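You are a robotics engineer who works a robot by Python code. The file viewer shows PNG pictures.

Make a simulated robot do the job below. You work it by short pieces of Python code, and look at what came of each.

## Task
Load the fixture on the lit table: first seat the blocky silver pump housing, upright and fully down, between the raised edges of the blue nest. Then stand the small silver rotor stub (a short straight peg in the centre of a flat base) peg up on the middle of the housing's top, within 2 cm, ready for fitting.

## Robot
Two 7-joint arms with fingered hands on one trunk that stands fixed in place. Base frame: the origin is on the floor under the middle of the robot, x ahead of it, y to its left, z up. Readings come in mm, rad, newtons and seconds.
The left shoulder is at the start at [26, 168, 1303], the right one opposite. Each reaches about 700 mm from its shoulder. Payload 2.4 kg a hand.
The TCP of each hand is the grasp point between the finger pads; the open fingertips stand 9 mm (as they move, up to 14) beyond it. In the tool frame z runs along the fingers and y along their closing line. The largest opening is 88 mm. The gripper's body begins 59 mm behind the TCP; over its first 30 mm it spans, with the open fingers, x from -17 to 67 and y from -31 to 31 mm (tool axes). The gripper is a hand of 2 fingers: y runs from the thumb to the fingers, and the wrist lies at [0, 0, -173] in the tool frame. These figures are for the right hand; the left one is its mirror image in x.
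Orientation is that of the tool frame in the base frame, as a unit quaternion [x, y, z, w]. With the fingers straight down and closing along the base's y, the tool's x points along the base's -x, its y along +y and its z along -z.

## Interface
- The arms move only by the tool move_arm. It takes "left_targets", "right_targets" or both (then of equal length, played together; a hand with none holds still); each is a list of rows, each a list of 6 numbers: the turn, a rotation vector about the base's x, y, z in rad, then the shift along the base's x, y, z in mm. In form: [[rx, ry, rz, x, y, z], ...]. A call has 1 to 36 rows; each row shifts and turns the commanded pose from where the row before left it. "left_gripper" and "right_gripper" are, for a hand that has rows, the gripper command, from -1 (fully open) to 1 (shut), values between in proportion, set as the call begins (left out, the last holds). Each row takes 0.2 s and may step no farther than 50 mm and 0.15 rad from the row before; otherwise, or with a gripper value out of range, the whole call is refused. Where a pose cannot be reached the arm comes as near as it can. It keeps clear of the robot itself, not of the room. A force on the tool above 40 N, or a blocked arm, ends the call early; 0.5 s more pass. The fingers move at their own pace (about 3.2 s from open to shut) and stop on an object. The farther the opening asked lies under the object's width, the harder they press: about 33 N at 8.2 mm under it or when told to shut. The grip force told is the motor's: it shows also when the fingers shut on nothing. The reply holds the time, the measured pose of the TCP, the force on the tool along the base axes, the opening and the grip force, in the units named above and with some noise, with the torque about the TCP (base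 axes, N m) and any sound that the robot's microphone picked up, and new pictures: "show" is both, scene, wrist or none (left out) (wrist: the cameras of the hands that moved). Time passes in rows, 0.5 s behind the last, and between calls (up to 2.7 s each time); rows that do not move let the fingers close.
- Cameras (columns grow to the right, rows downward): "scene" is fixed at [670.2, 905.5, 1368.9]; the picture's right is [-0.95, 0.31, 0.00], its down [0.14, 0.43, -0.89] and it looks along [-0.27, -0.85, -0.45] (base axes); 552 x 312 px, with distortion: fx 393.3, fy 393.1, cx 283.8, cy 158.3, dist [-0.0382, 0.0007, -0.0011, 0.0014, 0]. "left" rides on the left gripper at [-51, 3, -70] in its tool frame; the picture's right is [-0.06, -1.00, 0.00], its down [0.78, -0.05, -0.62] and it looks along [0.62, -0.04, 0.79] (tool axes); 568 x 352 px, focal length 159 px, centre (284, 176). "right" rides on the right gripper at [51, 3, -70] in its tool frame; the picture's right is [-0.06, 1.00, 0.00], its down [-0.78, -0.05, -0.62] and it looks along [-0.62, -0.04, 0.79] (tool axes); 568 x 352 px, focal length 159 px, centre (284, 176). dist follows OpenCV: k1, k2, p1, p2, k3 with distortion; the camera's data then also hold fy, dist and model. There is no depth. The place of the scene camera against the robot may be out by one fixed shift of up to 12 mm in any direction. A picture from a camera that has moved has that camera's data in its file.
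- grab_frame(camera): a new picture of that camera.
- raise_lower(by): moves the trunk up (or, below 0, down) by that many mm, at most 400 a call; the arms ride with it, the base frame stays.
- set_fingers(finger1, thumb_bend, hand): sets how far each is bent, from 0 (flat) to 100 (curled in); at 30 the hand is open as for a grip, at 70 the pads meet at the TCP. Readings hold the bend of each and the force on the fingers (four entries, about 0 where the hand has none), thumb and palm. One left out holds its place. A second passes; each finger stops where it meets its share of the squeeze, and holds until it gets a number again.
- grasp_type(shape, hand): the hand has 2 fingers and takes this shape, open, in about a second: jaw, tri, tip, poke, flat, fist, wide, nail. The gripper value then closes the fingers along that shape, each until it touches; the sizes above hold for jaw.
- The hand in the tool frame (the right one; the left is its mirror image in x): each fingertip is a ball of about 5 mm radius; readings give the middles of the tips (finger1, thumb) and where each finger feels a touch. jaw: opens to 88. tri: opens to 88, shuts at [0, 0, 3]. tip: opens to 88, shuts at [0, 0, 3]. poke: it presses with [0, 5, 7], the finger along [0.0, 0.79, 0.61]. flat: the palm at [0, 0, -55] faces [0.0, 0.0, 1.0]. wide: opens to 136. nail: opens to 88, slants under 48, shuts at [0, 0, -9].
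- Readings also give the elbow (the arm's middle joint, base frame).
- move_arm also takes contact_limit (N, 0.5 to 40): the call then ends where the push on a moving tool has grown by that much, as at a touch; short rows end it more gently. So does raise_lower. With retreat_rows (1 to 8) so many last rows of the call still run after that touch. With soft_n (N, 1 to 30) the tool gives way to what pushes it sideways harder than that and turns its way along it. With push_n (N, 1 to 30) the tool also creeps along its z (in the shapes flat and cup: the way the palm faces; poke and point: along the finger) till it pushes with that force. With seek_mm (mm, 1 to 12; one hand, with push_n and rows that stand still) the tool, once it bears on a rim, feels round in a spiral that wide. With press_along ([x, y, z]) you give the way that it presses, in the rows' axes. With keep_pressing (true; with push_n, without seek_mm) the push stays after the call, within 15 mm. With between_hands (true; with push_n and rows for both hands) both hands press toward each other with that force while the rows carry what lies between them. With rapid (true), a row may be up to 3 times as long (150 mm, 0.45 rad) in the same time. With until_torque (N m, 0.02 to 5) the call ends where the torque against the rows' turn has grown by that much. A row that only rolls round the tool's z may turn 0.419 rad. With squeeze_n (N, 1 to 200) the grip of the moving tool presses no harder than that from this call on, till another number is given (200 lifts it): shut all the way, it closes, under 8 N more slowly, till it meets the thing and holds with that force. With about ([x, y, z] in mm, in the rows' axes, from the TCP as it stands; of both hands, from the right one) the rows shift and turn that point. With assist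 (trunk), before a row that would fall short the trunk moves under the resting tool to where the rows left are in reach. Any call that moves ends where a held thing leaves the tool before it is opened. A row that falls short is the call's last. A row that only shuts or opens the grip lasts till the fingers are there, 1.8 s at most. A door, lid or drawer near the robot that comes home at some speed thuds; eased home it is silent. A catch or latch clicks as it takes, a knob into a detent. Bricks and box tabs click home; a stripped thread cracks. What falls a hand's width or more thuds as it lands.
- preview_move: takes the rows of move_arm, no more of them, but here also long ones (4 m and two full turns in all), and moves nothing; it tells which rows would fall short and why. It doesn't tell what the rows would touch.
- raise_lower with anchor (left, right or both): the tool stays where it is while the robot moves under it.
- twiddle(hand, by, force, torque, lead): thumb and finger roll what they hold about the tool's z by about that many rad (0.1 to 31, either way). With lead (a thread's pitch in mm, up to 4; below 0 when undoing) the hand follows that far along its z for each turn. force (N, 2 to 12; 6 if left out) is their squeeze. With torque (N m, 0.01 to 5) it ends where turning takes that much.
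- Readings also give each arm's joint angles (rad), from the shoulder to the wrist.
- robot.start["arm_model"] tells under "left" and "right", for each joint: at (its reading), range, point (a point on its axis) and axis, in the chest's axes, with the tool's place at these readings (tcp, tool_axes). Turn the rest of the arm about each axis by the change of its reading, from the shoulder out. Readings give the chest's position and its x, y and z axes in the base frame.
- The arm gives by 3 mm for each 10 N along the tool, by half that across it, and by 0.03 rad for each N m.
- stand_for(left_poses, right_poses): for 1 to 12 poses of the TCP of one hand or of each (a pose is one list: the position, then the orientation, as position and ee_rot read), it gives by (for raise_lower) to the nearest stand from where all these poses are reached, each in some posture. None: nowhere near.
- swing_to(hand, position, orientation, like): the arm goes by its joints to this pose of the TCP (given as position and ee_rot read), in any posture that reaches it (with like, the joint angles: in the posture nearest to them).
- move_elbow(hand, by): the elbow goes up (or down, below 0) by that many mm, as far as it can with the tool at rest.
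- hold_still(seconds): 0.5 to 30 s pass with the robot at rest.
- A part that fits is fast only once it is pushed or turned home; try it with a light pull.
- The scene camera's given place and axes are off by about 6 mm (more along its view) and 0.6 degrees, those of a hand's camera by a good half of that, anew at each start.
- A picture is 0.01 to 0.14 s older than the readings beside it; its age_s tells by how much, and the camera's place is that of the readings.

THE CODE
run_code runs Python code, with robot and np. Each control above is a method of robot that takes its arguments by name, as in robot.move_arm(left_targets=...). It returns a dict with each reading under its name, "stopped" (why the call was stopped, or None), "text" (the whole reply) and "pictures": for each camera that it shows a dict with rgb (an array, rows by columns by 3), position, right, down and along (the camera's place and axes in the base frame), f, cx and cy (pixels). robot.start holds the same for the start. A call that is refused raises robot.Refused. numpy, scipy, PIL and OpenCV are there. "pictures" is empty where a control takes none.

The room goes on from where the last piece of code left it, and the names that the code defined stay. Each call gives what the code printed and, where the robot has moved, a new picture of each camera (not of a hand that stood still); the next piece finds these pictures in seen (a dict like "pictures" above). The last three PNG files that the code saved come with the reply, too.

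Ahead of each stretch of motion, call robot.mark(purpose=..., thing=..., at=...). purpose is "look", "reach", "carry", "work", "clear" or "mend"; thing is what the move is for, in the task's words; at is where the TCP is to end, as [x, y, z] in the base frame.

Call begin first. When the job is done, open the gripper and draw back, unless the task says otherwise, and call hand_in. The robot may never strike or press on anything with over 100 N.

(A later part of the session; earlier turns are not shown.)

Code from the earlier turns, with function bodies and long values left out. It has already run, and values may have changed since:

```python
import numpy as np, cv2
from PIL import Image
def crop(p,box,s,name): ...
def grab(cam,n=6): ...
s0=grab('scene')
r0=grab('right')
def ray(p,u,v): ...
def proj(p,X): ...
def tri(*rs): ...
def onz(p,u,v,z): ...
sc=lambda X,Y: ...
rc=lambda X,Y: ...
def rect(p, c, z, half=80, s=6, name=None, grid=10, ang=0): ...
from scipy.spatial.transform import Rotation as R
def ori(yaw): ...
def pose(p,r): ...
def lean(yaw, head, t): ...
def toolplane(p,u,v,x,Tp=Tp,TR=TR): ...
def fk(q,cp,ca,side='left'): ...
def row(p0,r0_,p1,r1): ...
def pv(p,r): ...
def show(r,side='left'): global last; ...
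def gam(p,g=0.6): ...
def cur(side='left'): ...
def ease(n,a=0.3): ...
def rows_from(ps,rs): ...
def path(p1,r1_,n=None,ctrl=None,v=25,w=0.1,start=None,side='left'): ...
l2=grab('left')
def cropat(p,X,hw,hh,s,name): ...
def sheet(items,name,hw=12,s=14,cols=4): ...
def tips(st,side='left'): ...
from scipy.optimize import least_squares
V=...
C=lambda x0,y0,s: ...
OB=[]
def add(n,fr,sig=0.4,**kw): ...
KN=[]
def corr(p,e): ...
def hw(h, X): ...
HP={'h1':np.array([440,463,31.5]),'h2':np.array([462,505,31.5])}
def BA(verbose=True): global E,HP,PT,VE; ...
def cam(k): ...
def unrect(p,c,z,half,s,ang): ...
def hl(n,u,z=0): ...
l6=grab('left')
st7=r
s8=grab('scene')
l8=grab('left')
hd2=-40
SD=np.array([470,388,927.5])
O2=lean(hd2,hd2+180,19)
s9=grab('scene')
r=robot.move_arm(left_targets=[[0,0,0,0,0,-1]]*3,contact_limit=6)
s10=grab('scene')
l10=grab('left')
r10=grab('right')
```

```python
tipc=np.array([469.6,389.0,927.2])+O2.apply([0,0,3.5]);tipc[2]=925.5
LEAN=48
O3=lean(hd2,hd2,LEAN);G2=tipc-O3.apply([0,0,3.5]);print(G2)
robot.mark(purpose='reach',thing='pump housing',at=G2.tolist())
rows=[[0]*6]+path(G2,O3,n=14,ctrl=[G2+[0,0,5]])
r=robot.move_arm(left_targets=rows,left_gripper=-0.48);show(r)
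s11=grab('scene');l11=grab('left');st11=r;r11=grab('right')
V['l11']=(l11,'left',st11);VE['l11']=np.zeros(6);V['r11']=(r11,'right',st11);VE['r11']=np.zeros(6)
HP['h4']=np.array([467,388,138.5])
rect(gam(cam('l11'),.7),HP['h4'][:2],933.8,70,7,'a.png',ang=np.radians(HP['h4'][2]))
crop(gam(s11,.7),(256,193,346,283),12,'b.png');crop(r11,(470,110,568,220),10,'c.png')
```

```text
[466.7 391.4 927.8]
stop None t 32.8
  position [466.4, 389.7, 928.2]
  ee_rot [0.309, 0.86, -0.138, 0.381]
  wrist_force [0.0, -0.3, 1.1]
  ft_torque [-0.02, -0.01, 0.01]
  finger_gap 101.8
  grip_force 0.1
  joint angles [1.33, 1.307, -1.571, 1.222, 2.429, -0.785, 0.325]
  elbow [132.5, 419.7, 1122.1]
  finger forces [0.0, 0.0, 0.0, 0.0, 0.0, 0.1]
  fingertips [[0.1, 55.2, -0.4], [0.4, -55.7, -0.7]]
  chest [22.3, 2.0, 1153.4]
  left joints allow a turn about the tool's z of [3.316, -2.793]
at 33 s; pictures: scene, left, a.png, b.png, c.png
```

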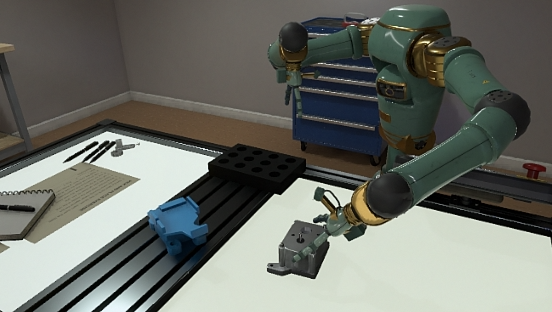

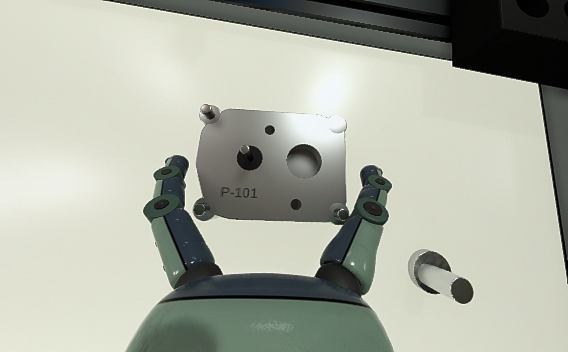

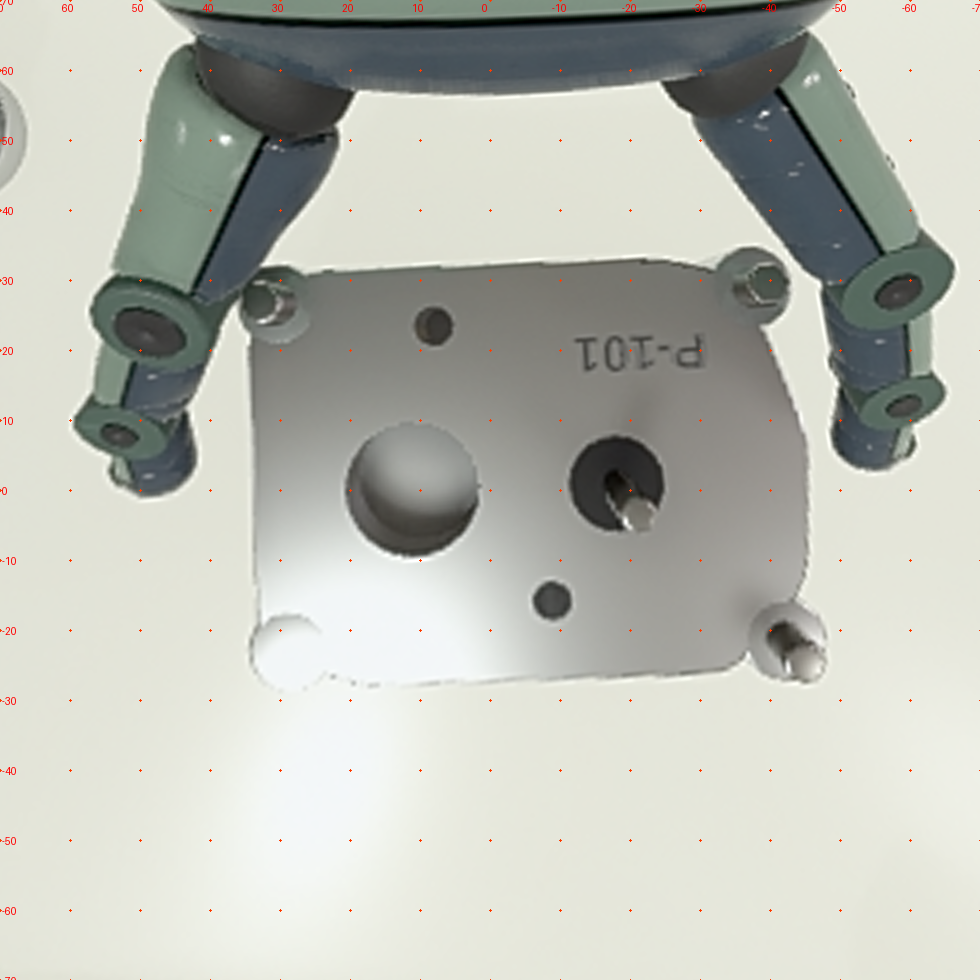

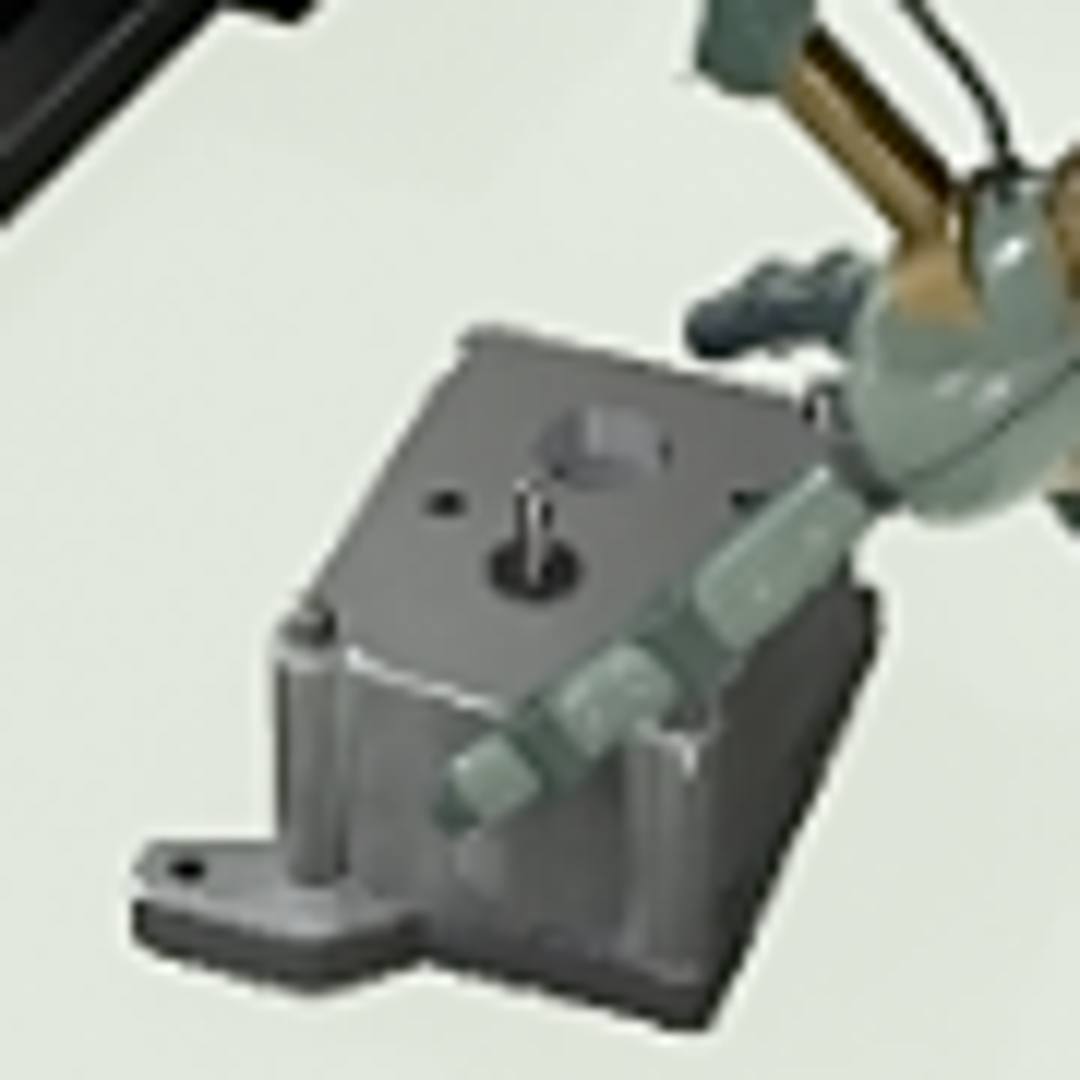

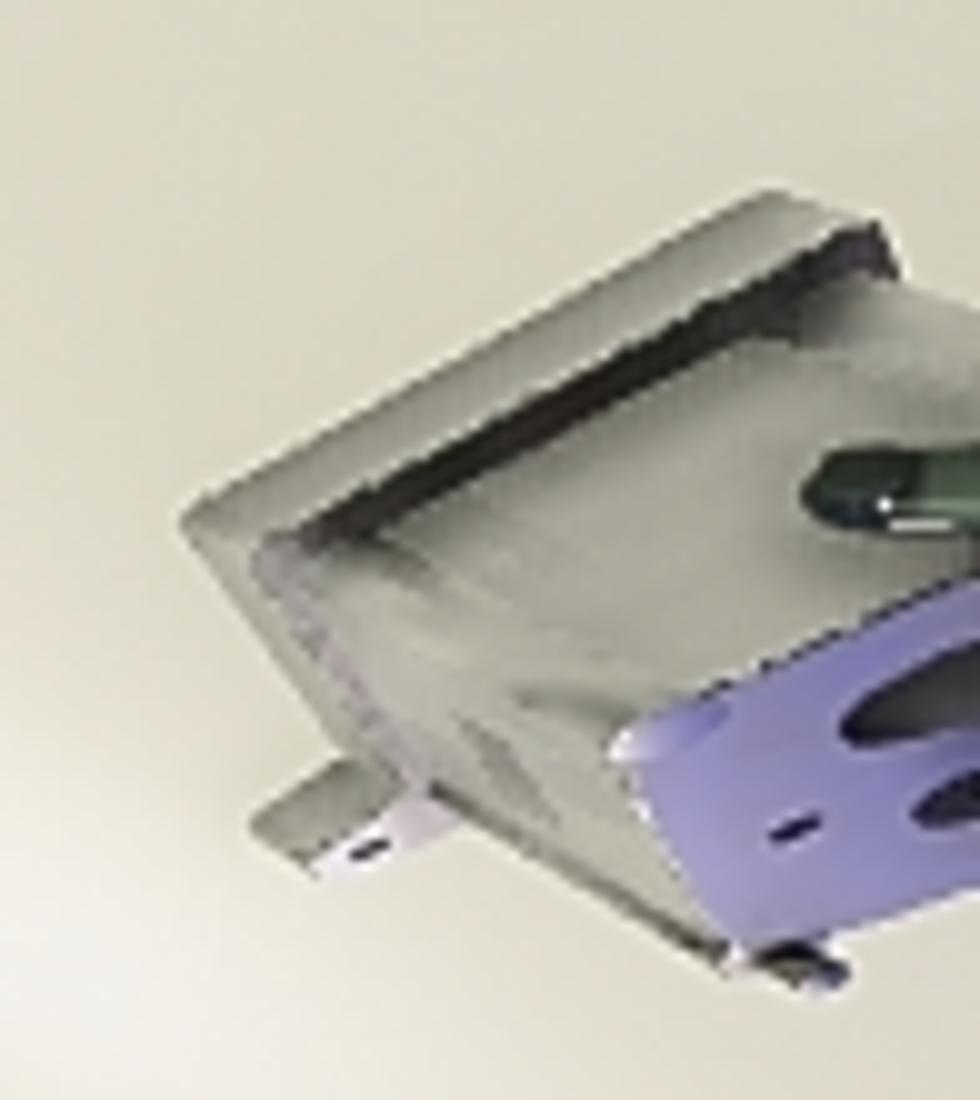

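```python
u11=unrect(cam('l11'),HP['h4'][:2].copy(),933.8,70,7,np.radians(HP['h4'][2]))
cs11=C(256,193,12);cr11=C(470,110,10)
add('ring','h4',.3,l11=u11(617,484),s=cs11(534,569));add('big','h4',.3,l11=u11(413,489),s=cs11(603,448))
add('k1','h4',.3,l11=u11(552,600),s=cs11(446,503),r11=cr11(795,829));add('k2','h4',.3,l11=u11(434,326),s=cs11(750,502))
add('ear','h4',.3,s=cs11(186,869),r11=cr11(369,849));add('pin','h4',.5,l11=u11(638,514),s=cs11(531,488))
add('stubT',None,.5,l11=(462,291.5))
def BA(verbose=True):
    global E,PT,HP,VE
    names=list(dict.fromkeys(o[1] for o in OB));X0=[]
    for n in names:
        rs=[]
        for v,nn,fr,uv,s in OB:
            if nn!=n: continue
            o,d=ray(V[v][0],*uv)
            if fr: h=HP[fr];Ri=R.from_euler('z',-h[2],degrees=True);o=Ri.apply(o-[h[0],h[1],0]);d=Ri.apply(d)
            rs.append((o,d))
        X0.append(PT[n] if n in PT else tri(*rs)[0])
    hk=[k for k in HP if k!='h1'];vk=[k for k in V if k!='s']
    x0=np.r_[E['scene'],E['left'],E['right'],np.concatenate([HP[k] for k in hk]),np.zeros(6*len(vk)),np.ravel(X0)]
    def un(x):
        E=dict(zip(['scene','left','right'],x[:18].reshape(3,6)));i=18
        hp=dict(zip(hk,x[i:i+3*len(hk)].reshape(-1,3)));hp['h1']=HP['h1'];i+=3*len(hk)
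        ve=dict(zip(vk,x[i:i+6*len(vk)].reshape(-1,6)));ve['s']=np.zeros(6);i+=6*len(vk)
        return E,hp,ve,dict(zip(names,x[i:].reshape(-1,3)))
    def res(x):
        E,hp,ve,pt=un(x);cam={k:corr(V[k][0],E[V[k][1]]+ve[k]) for k in V};o=[]
        for v,n,fr,uv,s in OB: o.append((proj(cam[v],hw(hp[fr],pt[n]) if fr else pt[n])[0]-uv)/s)
        for v,X,uv,s in KN: o.append((proj(cam[v],X)[0]-uv)/s)
        o+=[E['scene']/[8,8,12,10,10,10],E['left']/[3,3,4,6,6,6],E['right']/[3,3,4,6,6,6]]+[ve[k]/[.5,.5,.5,1.3,1.3,1.3] for k in vk]
        return np.concatenate(o)
    sol=least_squares(res,x0,loss='soft_l1',f_scale=1.5);E,HP,VE,PT=un(sol.x)
    print(E,HP,np.sqrt(np.mean(sol.fun**2)))
    if verbose:
        for n in names: print(n,PT[n],end='; ')
    f=sol.fun[:2*(len(OB)+len(KN))].reshape(-1,2)
    for o,e in zip(OB+KN,f):
        if np.abs(e).max()>2: print('big',o[0],o[1],e)
BA()
def toh(h,X): return R.from_euler('z',-h[2],degrees=True).apply(np.array(X)-[h[0],h[1],0])
p,o=cur();print('\npinch in housing',toh(HP['h4'],p+o.apply([0,0,3.5])),toh(HP['h4'],tipc), 'first',toh(HP['h3'],tips(st7).mean(0)))
ims=[]
for k,pp,hk in [('s',s0,'h1'),('r0',r0,'h1'),('l6',l6,'h3'),('s',s11,'h4'),('r11',r11,'h4'),('l2',l2,'h1')]:
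    q=cam(k);q['rgb']=gam(pp,.7)['rgb'];ims.append(rect(q,HP[hk][:2],883.3,60,4.5,ang=np.radians(HP[hk][2])))
Image.fromarray(np.vstack([np.hstack(ims[:3]),np.hstack(ims[3:])])).save('a.png')
```

```text
{'scene': array([-1.2,  6. , 15.1,  1.8,  1.8,  4.3]), 'left': array([ 3.5,  0.8, -5.3, -3.5,  7.3, -1.6]), 'right': array([-0.6, -1. , -1.9,  0.2, -2.9, -1.2])} {'h2': array([474.2, 519.4,  32.8]), 'h3': array([475.5, 521.7,  32.9]), 'h4': array([468.4, 390.1, 139. ]), 'h1': array([440. , 463. ,  31.5])} 0.5413389715682886
stubB [331.  337.1 885. ]; stubT [333.2 341.8 911.1]; ring [ -0.6 -14.7 933.8]; big [ -1.3  15.  933.4]; k1 [-17.6  -5.2 933.4]; k2 [ 22.6  11.7 933.5]; pin [ -0.5 -14.5 948.1]; ear [-39.4 -48.6 893.4]; tabTo- [625.  336.1 954. ]; tabTo+ [652.1 345.3 954. ]; tabBi- [626.3 331.4 942.7]; w2Ti+ [694.2 321.5 954.8]; w2Bi+ [693.4 320.6 944. ]; w2Ti- [701.7 297.7 954.6]; w1Ti+ [702.8 293.2 956.9]; w1Ti- [712.2 264.1 956.9]; w1Bi- [711.6 263.5 944.2]; nwTi+ [634.8 273.8 951.5]; nwTo+ [630.7 272.7 951.8]; lwBi+ [696.  255.8 943.3]; lwTi+ [696.2 255.8 948.7]; lug [638.8 302.4 915. ]; rk1 [397.7 112.7 931.5]; rk2 [453.  165.4 932.4]; rk3 [549.2  64.9 931.5]; rk4 [494.7  12.2 932.1]; litc [951.3 665.8 875.8]; scrT [307.7 628.9 885.6]; scrH [269.  614.1 885.7]; big s [ 336.2  407.4 1062.1] [-0.4 -2. ]

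pinch in housing [ -1.3   1.6 925.9] [ -0.5   0.1 925.5] first [  0.2  -2.1 923.7]
at 33 s; pictures: a.png
```

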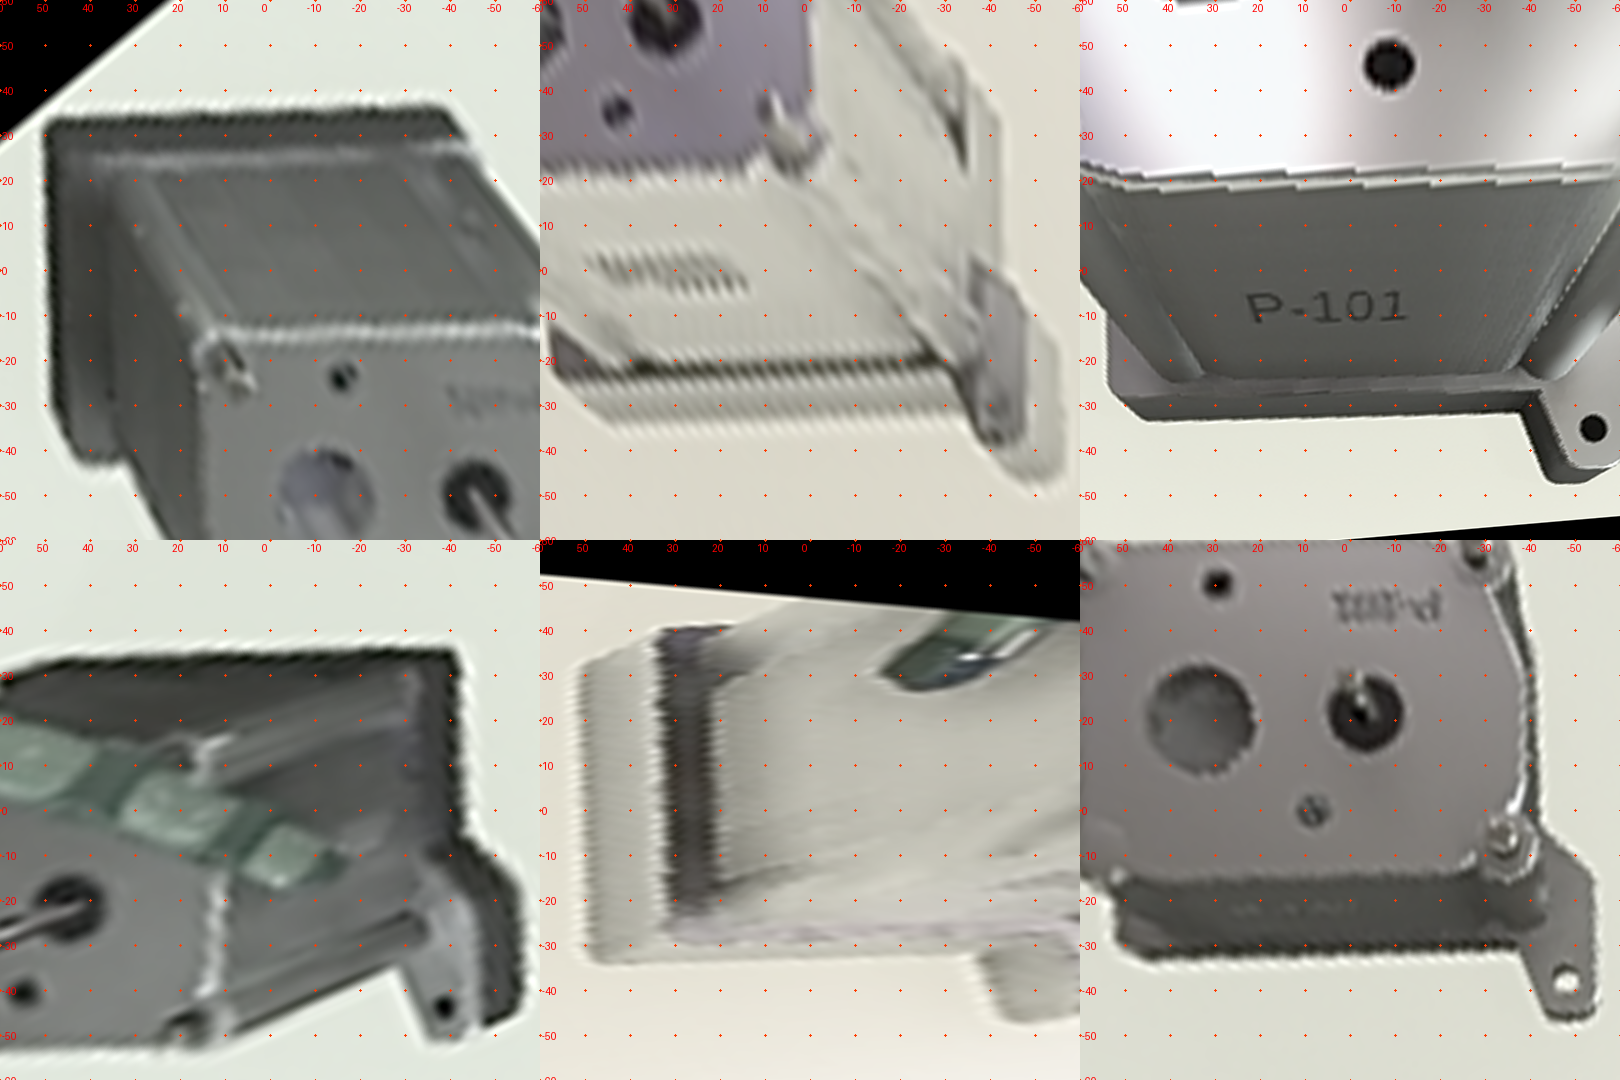

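```python
d=R.from_euler('z',HP['h4'][2],degrees=True).apply([0,-1.5,-0.7])
r=robot.move_arm(left_targets=[[0,0,0,*d],[0]*6,[0]*6],left_gripper=1);show(r)
s12=grab('scene');l12=grab('left');st12=r
crop(gam(s12,.7),(256,193,346,283),12,'a.png');crop(gam(l12,.7),(140,80,410,300),5,'b.png')
```

```text
stop None t 33.8
  position [467.3, 391.7, 925.3]
  ee_rot [0.309, 0.861, -0.138, 0.38]
  wrist_force [0.0, 0.0, 0.6]
  ft_torque [-0.01, 0.01, -0.02]
  finger_gap 83.3
  grip_force 0.1
  joint angles [1.325, 1.3, -1.569, 1.206, 2.435, -0.789, 0.316]
  elbow [133.2, 421.8, 1121.1]
  finger forces [0.3, 0.0, 0.1, 0.0, 0.1, 0.1]
  fingertips [[-0.9, 45.8, 2.5], [0.1, -49.8, 0.9]]
  chest [22.3, 1.9, 1153.4]
  left_mean force [0.14, -0.3, 0.08]
  left joints allow a turn about the tool's z of [3.316, -2.793]
at 34 s; pictures: scene, left, a.png, b.png
```

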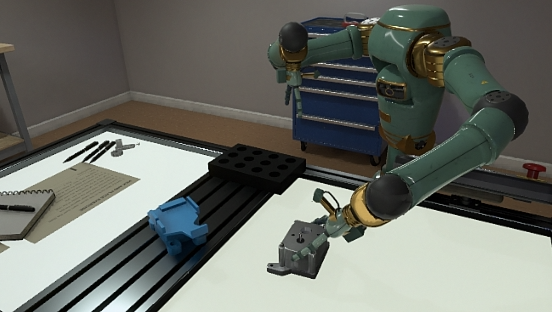

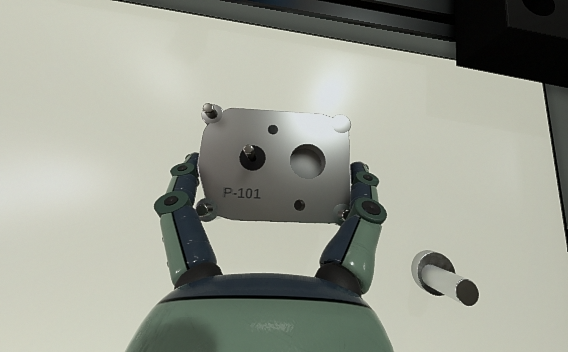

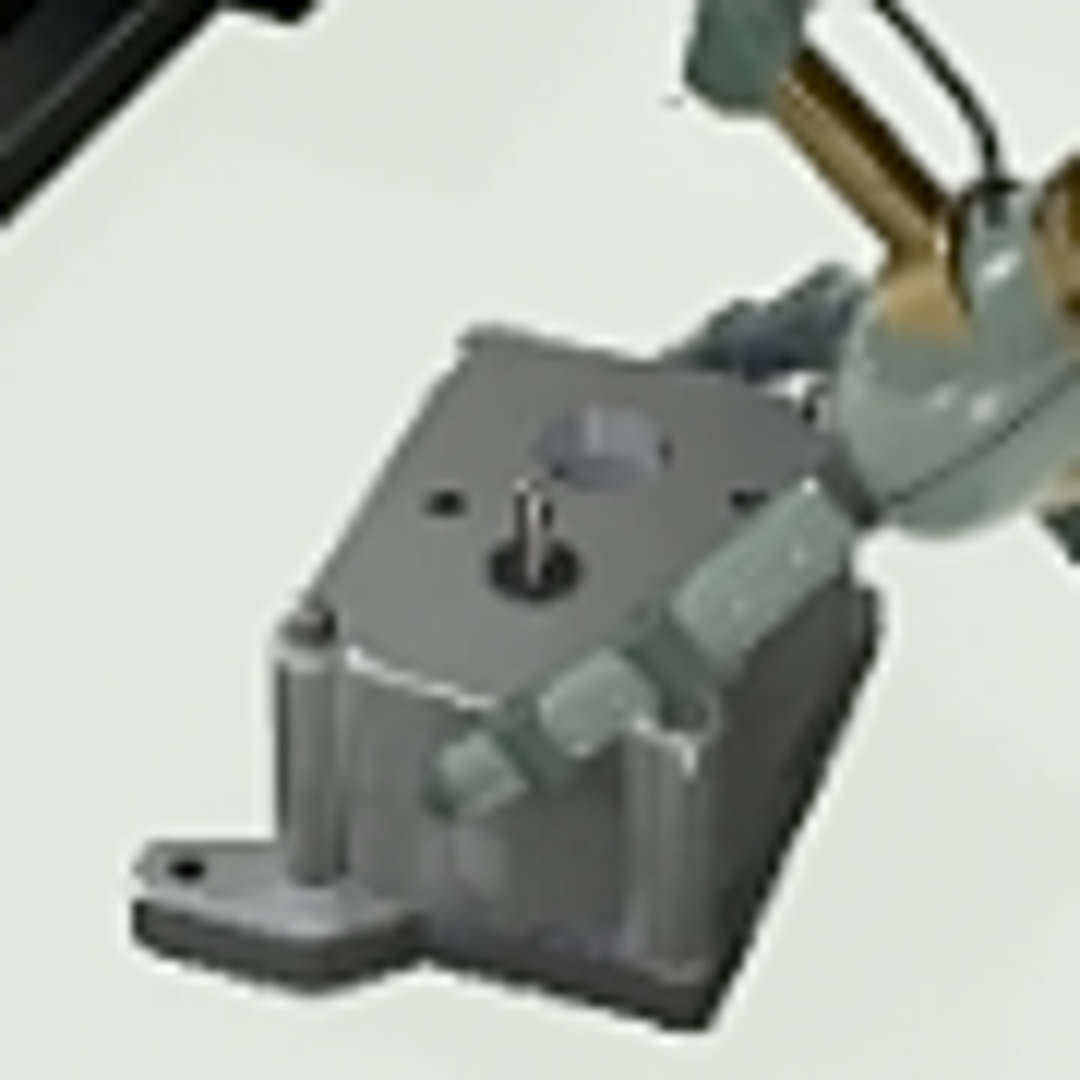

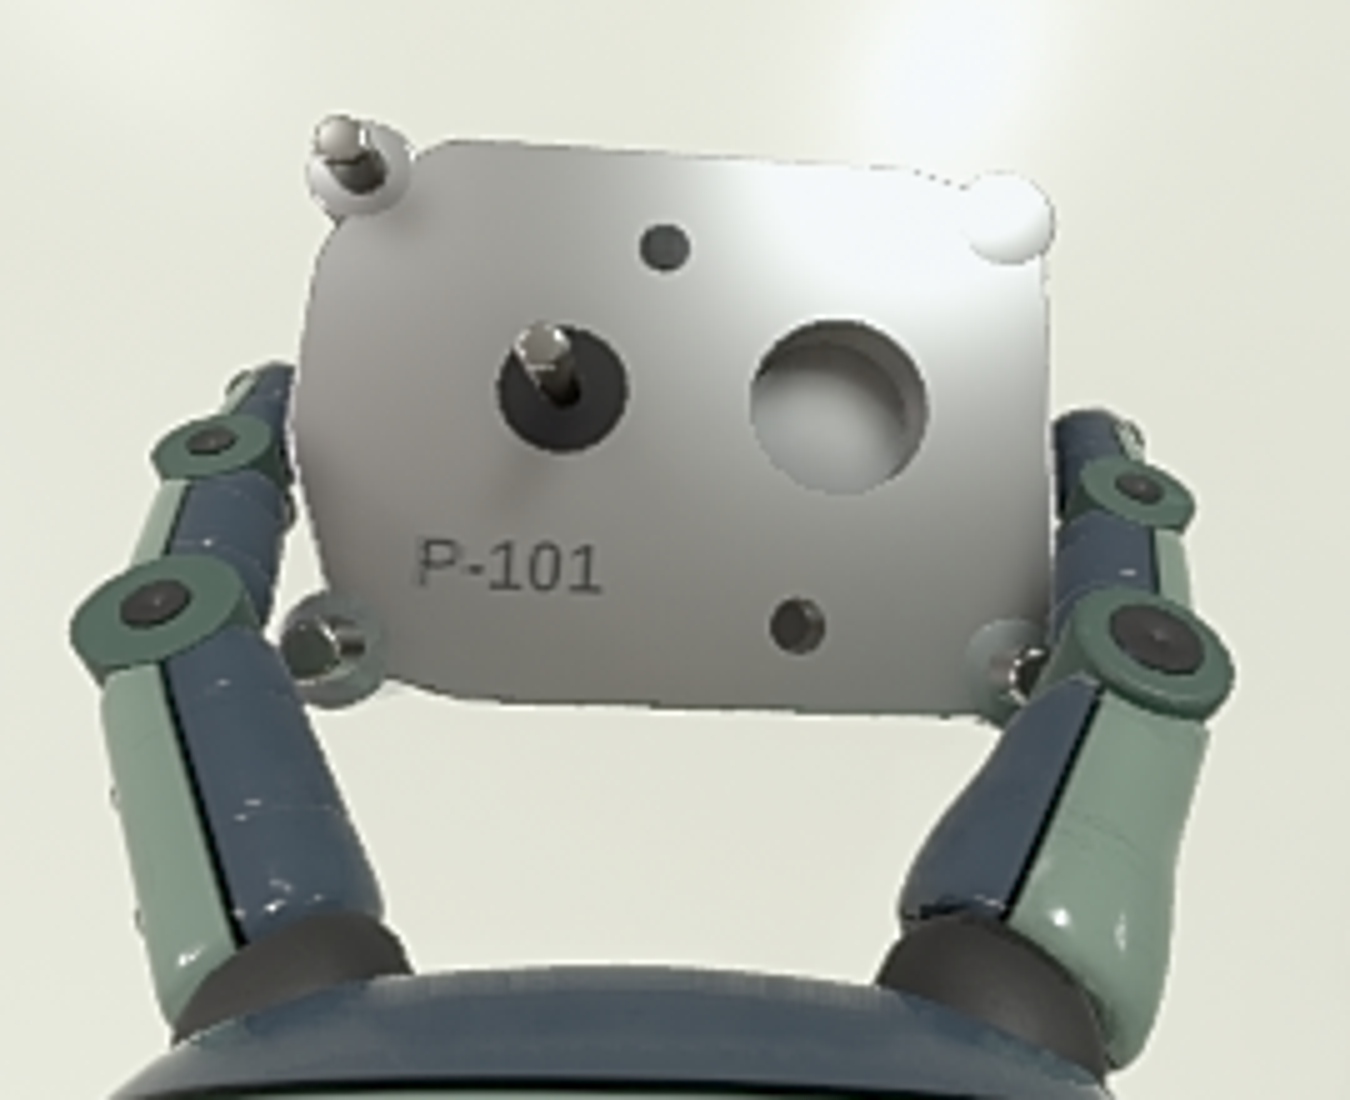

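```python
r=robot.move_arm(left_targets=[[0]*6]*3,left_gripper=1);show(r)
s12=grab('scene');l12=grab('left');st12=r
crop(gam(s12,.7),(256,193,346,283),12,'a.png');crop(gam(l12,.7),(140,80,410,300),5,'b.png')
```

```text
stop None t 34.9
  position [467.2, 391.0, 925.3]
  ee_rot [0.311, 0.86, -0.137, 0.381]
  wrist_force [-1.9, -2.2, 0.4]
  ft_torque [0.08, -0.03, 0.0]
  finger_gap 74.8
  grip_force 32.9
  joint angles [1.325, 1.3, -1.569, 1.206, 2.435, -0.787, 0.314]
  elbow [133.2, 421.8, 1121.1]
  finger forces [29.9, 0.0, 0.1, 0.0, 31.0, 0.0]
  fingertips [[0.0, 45.1, 3.2], [-0.1, -41.4, 4.6]]
  chest [22.4, 2.4, 1153.7]
  left_mean force [-0.45, -0.68, 1.0]
  left_touch [[0.1, 44.1, 2.1], [0.1, -38.6, 0.8]]
  left joints allow a turn about the tool's z of [3.316, -2.793]
at 35 s; pictures: scene, left, a.png, b.png
```

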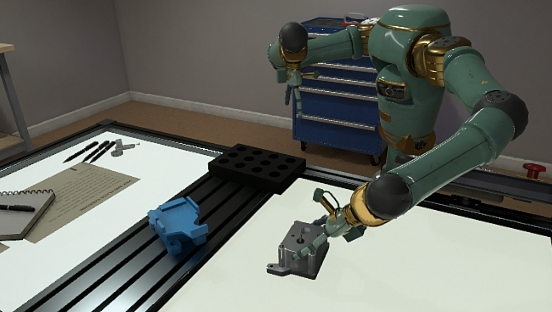

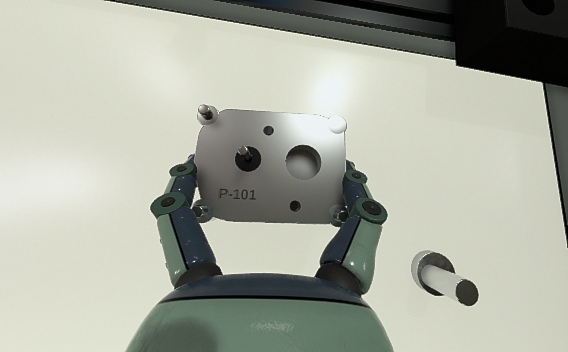

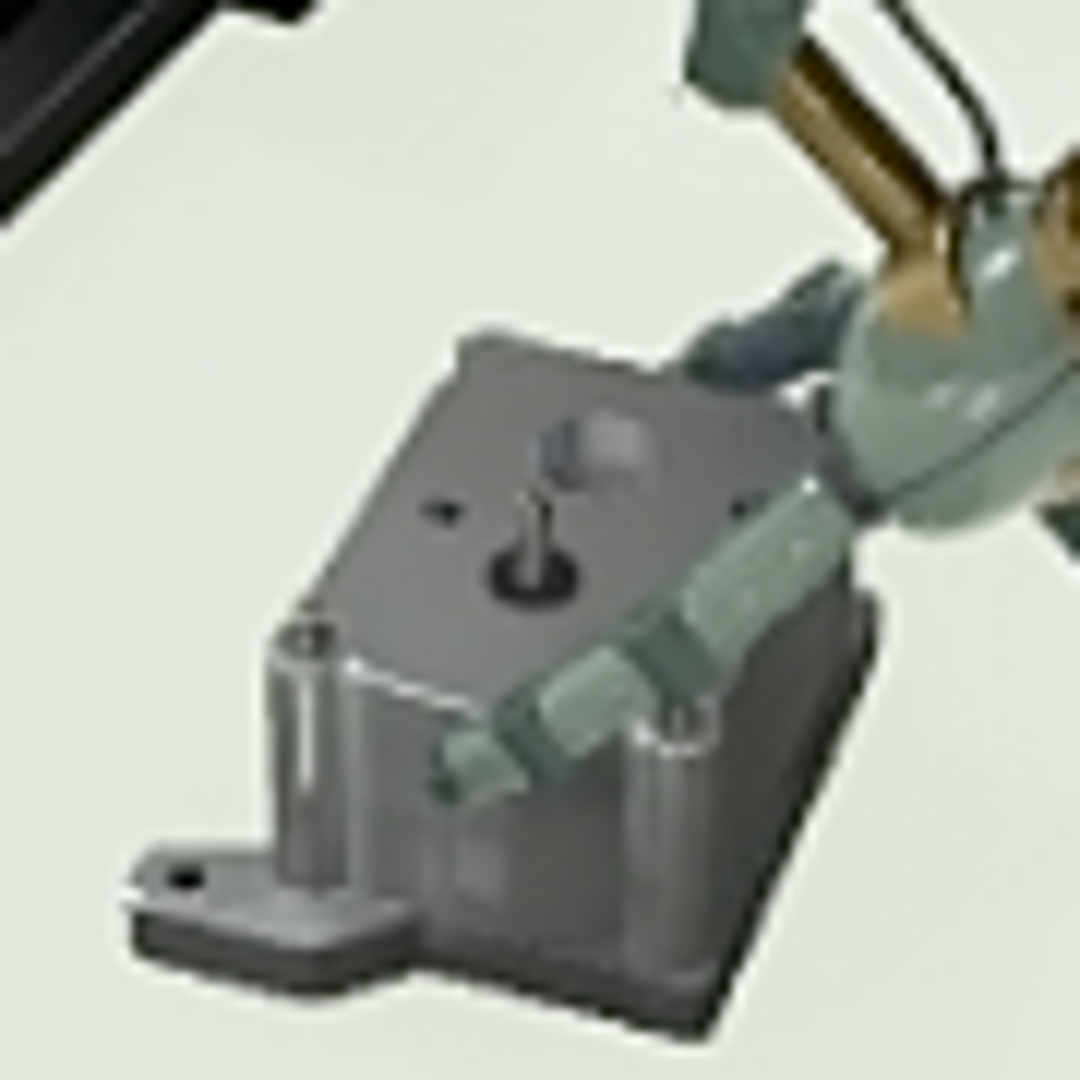

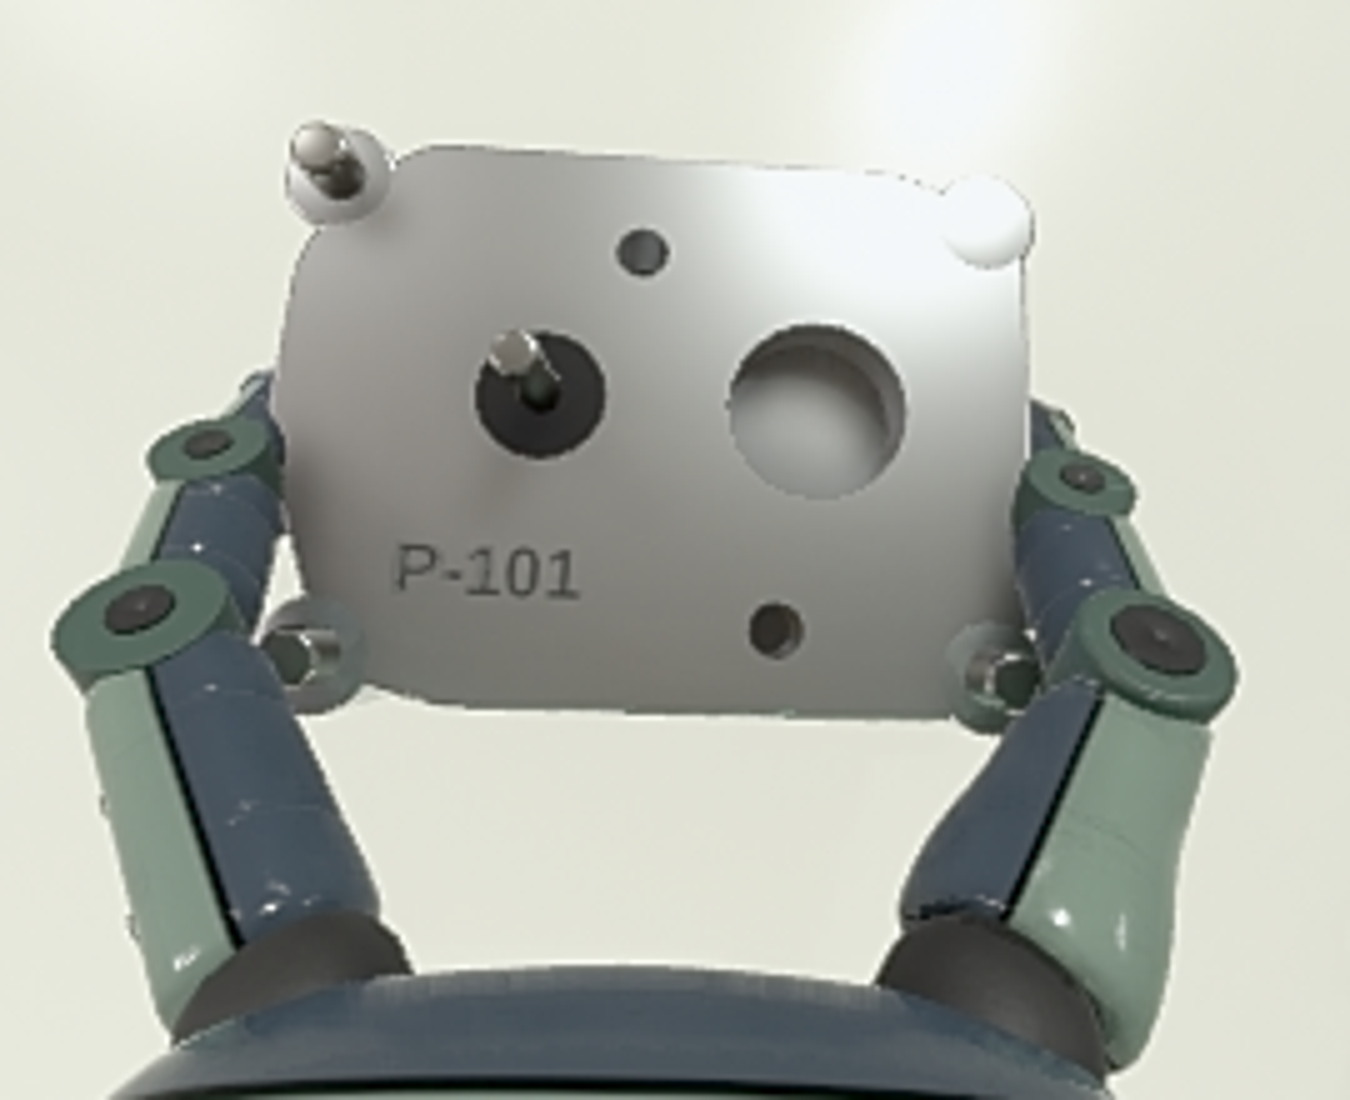

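```python
robot.mark(purpose='carry',thing='pump housing',at=[662,297,987])
r=robot.move_arm(left_targets=[[0,0,0,0,0,z] for z in (2,4,5,4)]);show(r)
ok=(not r['stopped']) and r['left_finger_gap']>72 and r['left_wrist_force'][2]<-5 and max(t[2] for t in r['left_touch'])<5
if ok:
    O4=lean(18,18,LEAN);PN=np.array([543,335,1016.])
    rows=path(PN,O4,n=18,ctrl=[[472,390,995],[505,365,1016]])
    t=robot.preview_move(left_targets=rows+[row(PN,O4,[662,298,1016],O4),[0,0,0,0,0,-32]])['text'];print(t)
    if t.startswith('every'):
        r=robot.move_arm(left_targets=rows);show(r)
s13=grab('scene');l13=grab('left');st13=r;r13=grab('right')
V['l13']=(l13,'left',st13);VE['l13']=np.zeros(6)
NC=np.array([664.7,294.7]);NA=18.0
rect(gam(cam('l13'),.7),NC,943.4,70,7,'a.png',ang=np.radians(NA))
cropat(gam(cam('l13'),.7),[*NC,945],80,65,8,'b.png')
cropat(gam(s13,.7),np.array(r['left_position'])-[0,0,10],50,50,10,'c.png')
```

```text
stop None t 36.1
  position [467.1, 392.3, 941.7]
  ee_rot [0.31, 0.859, -0.138, 0.383]
  wrist_force [0.8, -0.3, -6.9]
  ft_torque [-0.02, 0.02, 0.01]
  finger_gap 73.6
  grip_force 32.8
  joint angles [1.36, 1.326, -1.559, 1.241, 2.396, -0.806, 0.361]
  elbow [124.8, 422.9, 1128.0]
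  finger forces [30.3, 0.0, 0.0, 0.0, 30.2, 0.1]
  fingertips [[0.3, 46.8, 2.0], [0.6, -39.6, 5.3]]
  chest [23.0, 2.2, 1152.0]
  left_touch [[0.8, 45.2, 0.7], [0.0, -37.7, 1.6]]
  left joints allow a turn about the tool's z of [3.491, -2.793]
every row is in reach
left fingertips at the last pose, as now bent (base frame): [[649.0, 344.0, 983.0], [678.0, 261.0, 981.0]]
stop None t 40.0
  position [544.3, 335.5, 1015.8]
  ee_rot [-0.142, 0.903, 0.063, 0.401]
  wrist_force [0.0, -0.4, -6.9]
  ft_torque [-0.03, -0.01, 0.0]
  finger_gap 73.4
  grip_force 33.5
  joint angles [1.752, 1.086, -1.772, 1.616, 0.883, -0.965, 2.677]
  elbow [186.8, 393.8, 1158.9]
  finger forces [30.2, 0.0, 0.1, 0.0, 30.1, 0.1]
  fingertips [[0.3, 46.8, 2.0], [0.6, -39.6, 5.3]]
  chest [23.0, 1.4, 1151.4]
  left_touch [[-0.3, 44.6, 0.9], [-0.5, -37.7, 1.6]]
  left joints allow a turn about the tool's z of [5.934, -0.349]
b.png (268, 33, 428, 163) 8
c.png (202, 143, 302, 243) 10
at 40 s; pictures: scene, left, a.png, b.png, c.png
```

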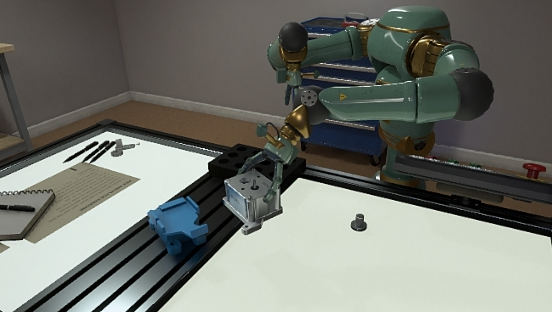

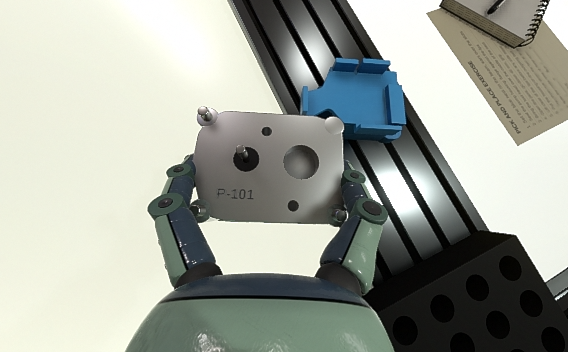

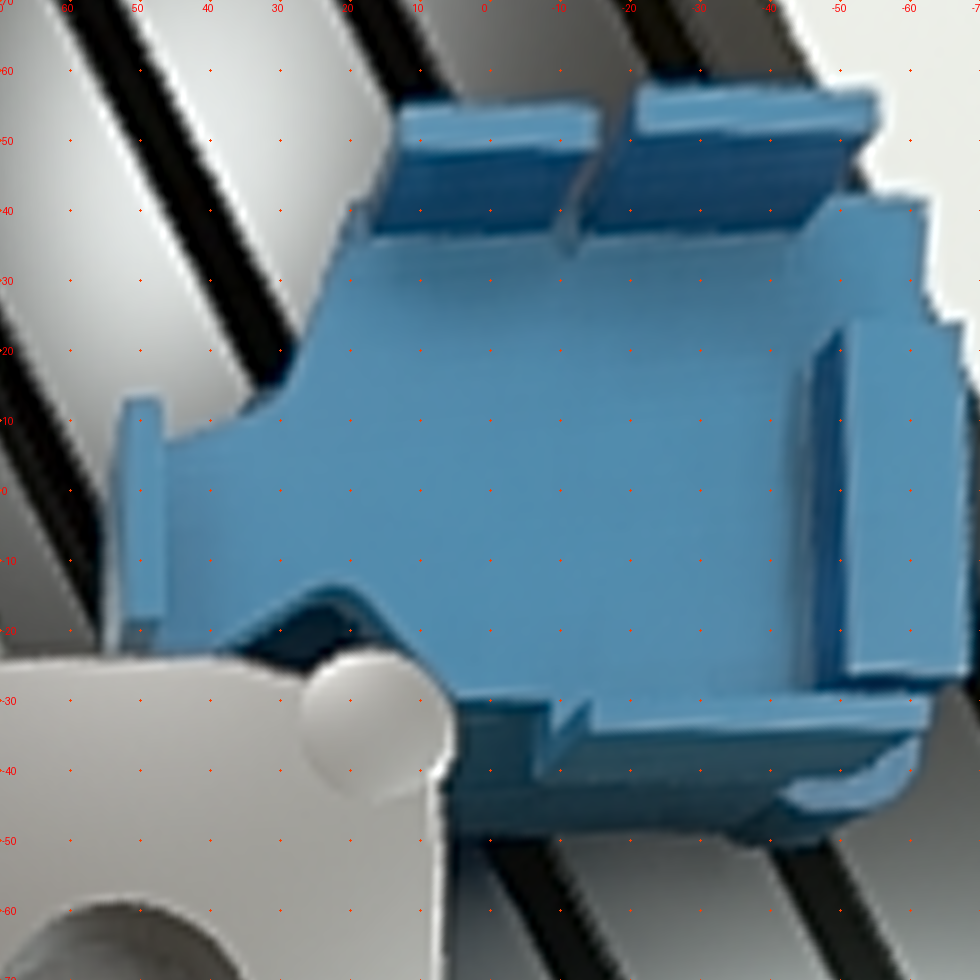

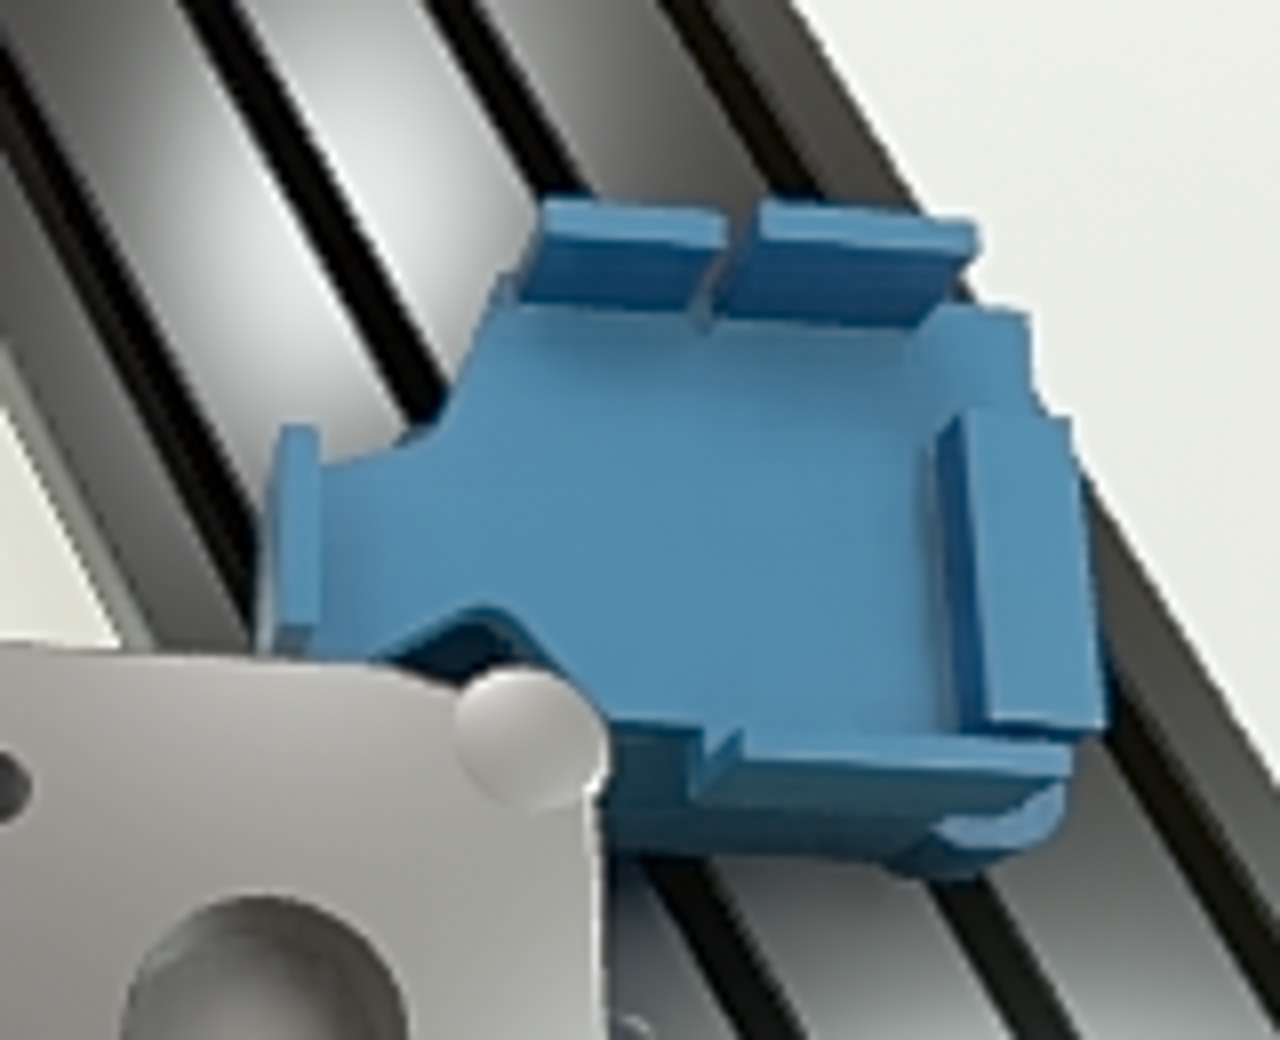

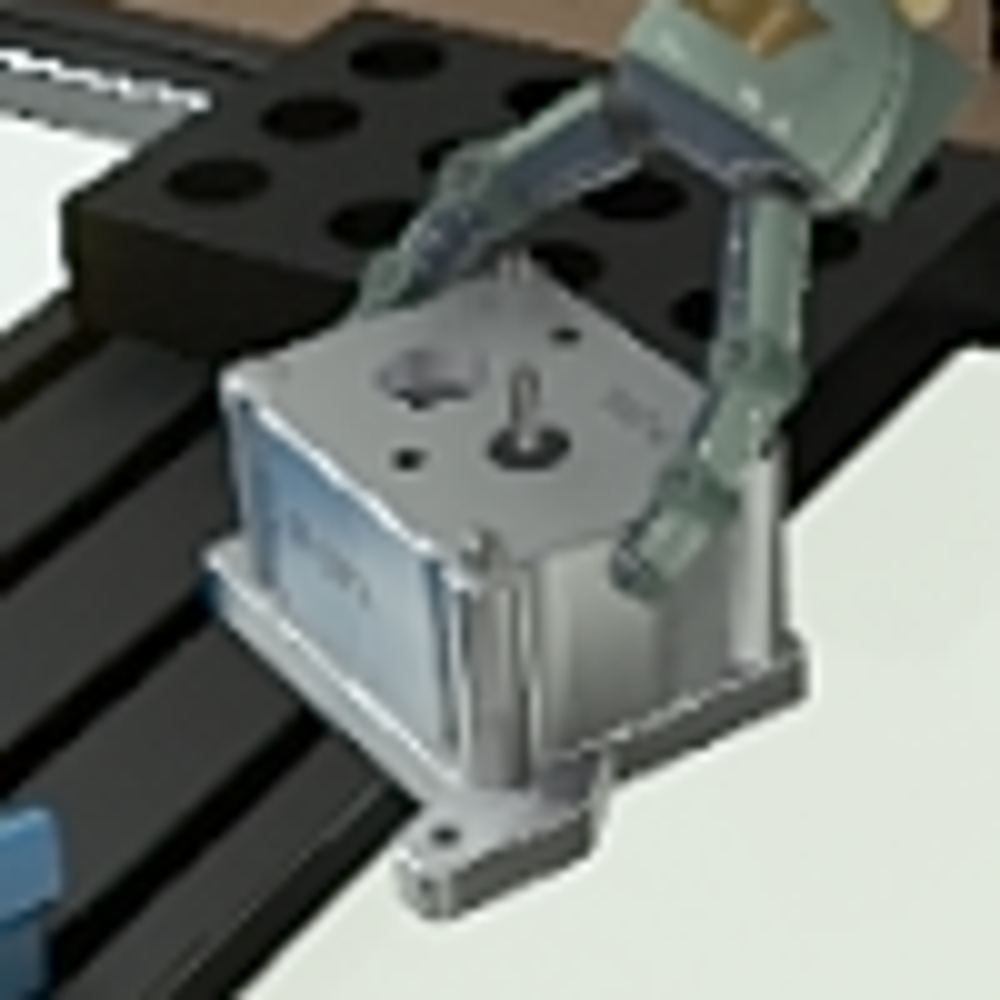

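```python
c13=C(268,33,8)
for n,xy in {'w2Ti+':(543,236),'w2Bi+':(519,303),'w2Ti-':(719,247),'w1Ti+':(759,234),'w1Ti-':(972,254),'w1Bi-':(916,326),'nwTi+':(742,731),'nwTo+':(742,760),'lwBi+':(934,441),'lwTi+':(964,411),'tabTo-':(276,624),'tabTo+':(284,425)}.items(): add(n,None,.4,l13=c13(*xy))
BA()
print()
for n in PT:
    if n[:2] in('w1','w2','nw','lw','ta'): print(n,toh([*NC,NA],PT[n]))
ims=[]
for k,z in [('l13',943.6),('l13',951.8),('l13',954),('s',943.6),('s',951.8),('s',954)]:
    ims.append(rect(gam(cam(k),.7),NC,z,65,4.2,ang=np.radians(NA)))
Image.fromarray(np.vstack([np.hstack(ims[:3]),np.hstack(ims[3:])])).save('a.png')
crop(gam(l13,.7),(180,95,360,235),8,'b.png');cropat(gam(r13,.7),[545,335,990],60,50,10,'c.png')
```

```text
{'scene': array([-0.3,  6.4, 15.4,  2.5,  0.9,  4.2]), 'left': array([ 4. ,  0.8, -5.2, -3.9,  6.8, -2.8]), 'right': array([-0.7, -1.1, -1.9, -1. , -1.9, -2. ])} {'h2': array([474.2, 519.6,  32.8]), 'h3': array([475.5, 521.8,  32.8]), 'h4': array([468.1, 390.4, 139. ]), 'h1': array([440. , 463. ,  31.5])} 0.549079147652694
stubB [331.  337.  885.1]; stubT [333.1 341.7 911.1]; ring [ -0.8 -14.6 934. ]; big [ -1.5  15.1 933.6]; k1 [-17.8  -5.1 933.5]; k2 [ 22.3  11.8 933.7]; pin [ -0.7 -14.4 948.3]; ear [-39.5 -48.4 893.6]; tabTo- [624.  337.2 954.6]; tabTo+ [651.7 346.1 954.6]; tabBi- [626.  332.  943.2]; w2Ti+ [693.5 322.1 955.2]; w2Bi+ [692.8 321.4 944.5]; w2Ti- [701.5 298.3 955.2]; w1Ti+ [702.9 294.  957.6]; w1Ti- [712.3 264.7 957.5]; w1Bi- [712.3 264.1 944.9]; nwTi+ [634.5 274.3 951.9]; nwTo+ [630.2 273.3 952.2]; lwBi+ [695.8 256.4 943.8]; lwTi+ [696.6 256.  949.1]; lug [638.6 303.  915.6]; rk1 [397.7 112.9 931.7]; rk2 [453.  165.5 932.6]; rk3 [549.2  65.2 931.8]; rk4 [494.7  12.4 932.5]; litc [947.9 663.8 878. ]; scrT [307.4 629.5 885.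 ]; scrH [268.6 614.6 885.1]; big s [ 336.2  407.4 1062.1] [-0.5 -2. ]

tabTo- [-25.6  53.  954.6]
tabTo+ [  3.5  52.9 954.6]
tabBi- [-25.3  47.4 943.2]
w2Ti+ [ 35.8  17.2 955.2]
w2Bi+ [ 35.   16.7 944.5]
w2Ti- [ 36.2  -8.  955.2]
w1Ti+ [ 36.1 -12.5 957.6]
w1Ti- [ 36.  -43.2 957.5]
w1Bi- [ 35.8 -43.8 944.9]
nwTi+ [-35.1 -10.  951.9]
nwTo+ [-39.4  -9.7 952.2]
lwBi+ [ 17.7 -46.  943.8]
lwTi+ [ 18.4 -46.7 949.1]
c.png (465, 204, 585, 304) 10
at 40 s; pictures: a.png, b.png, c.png
```

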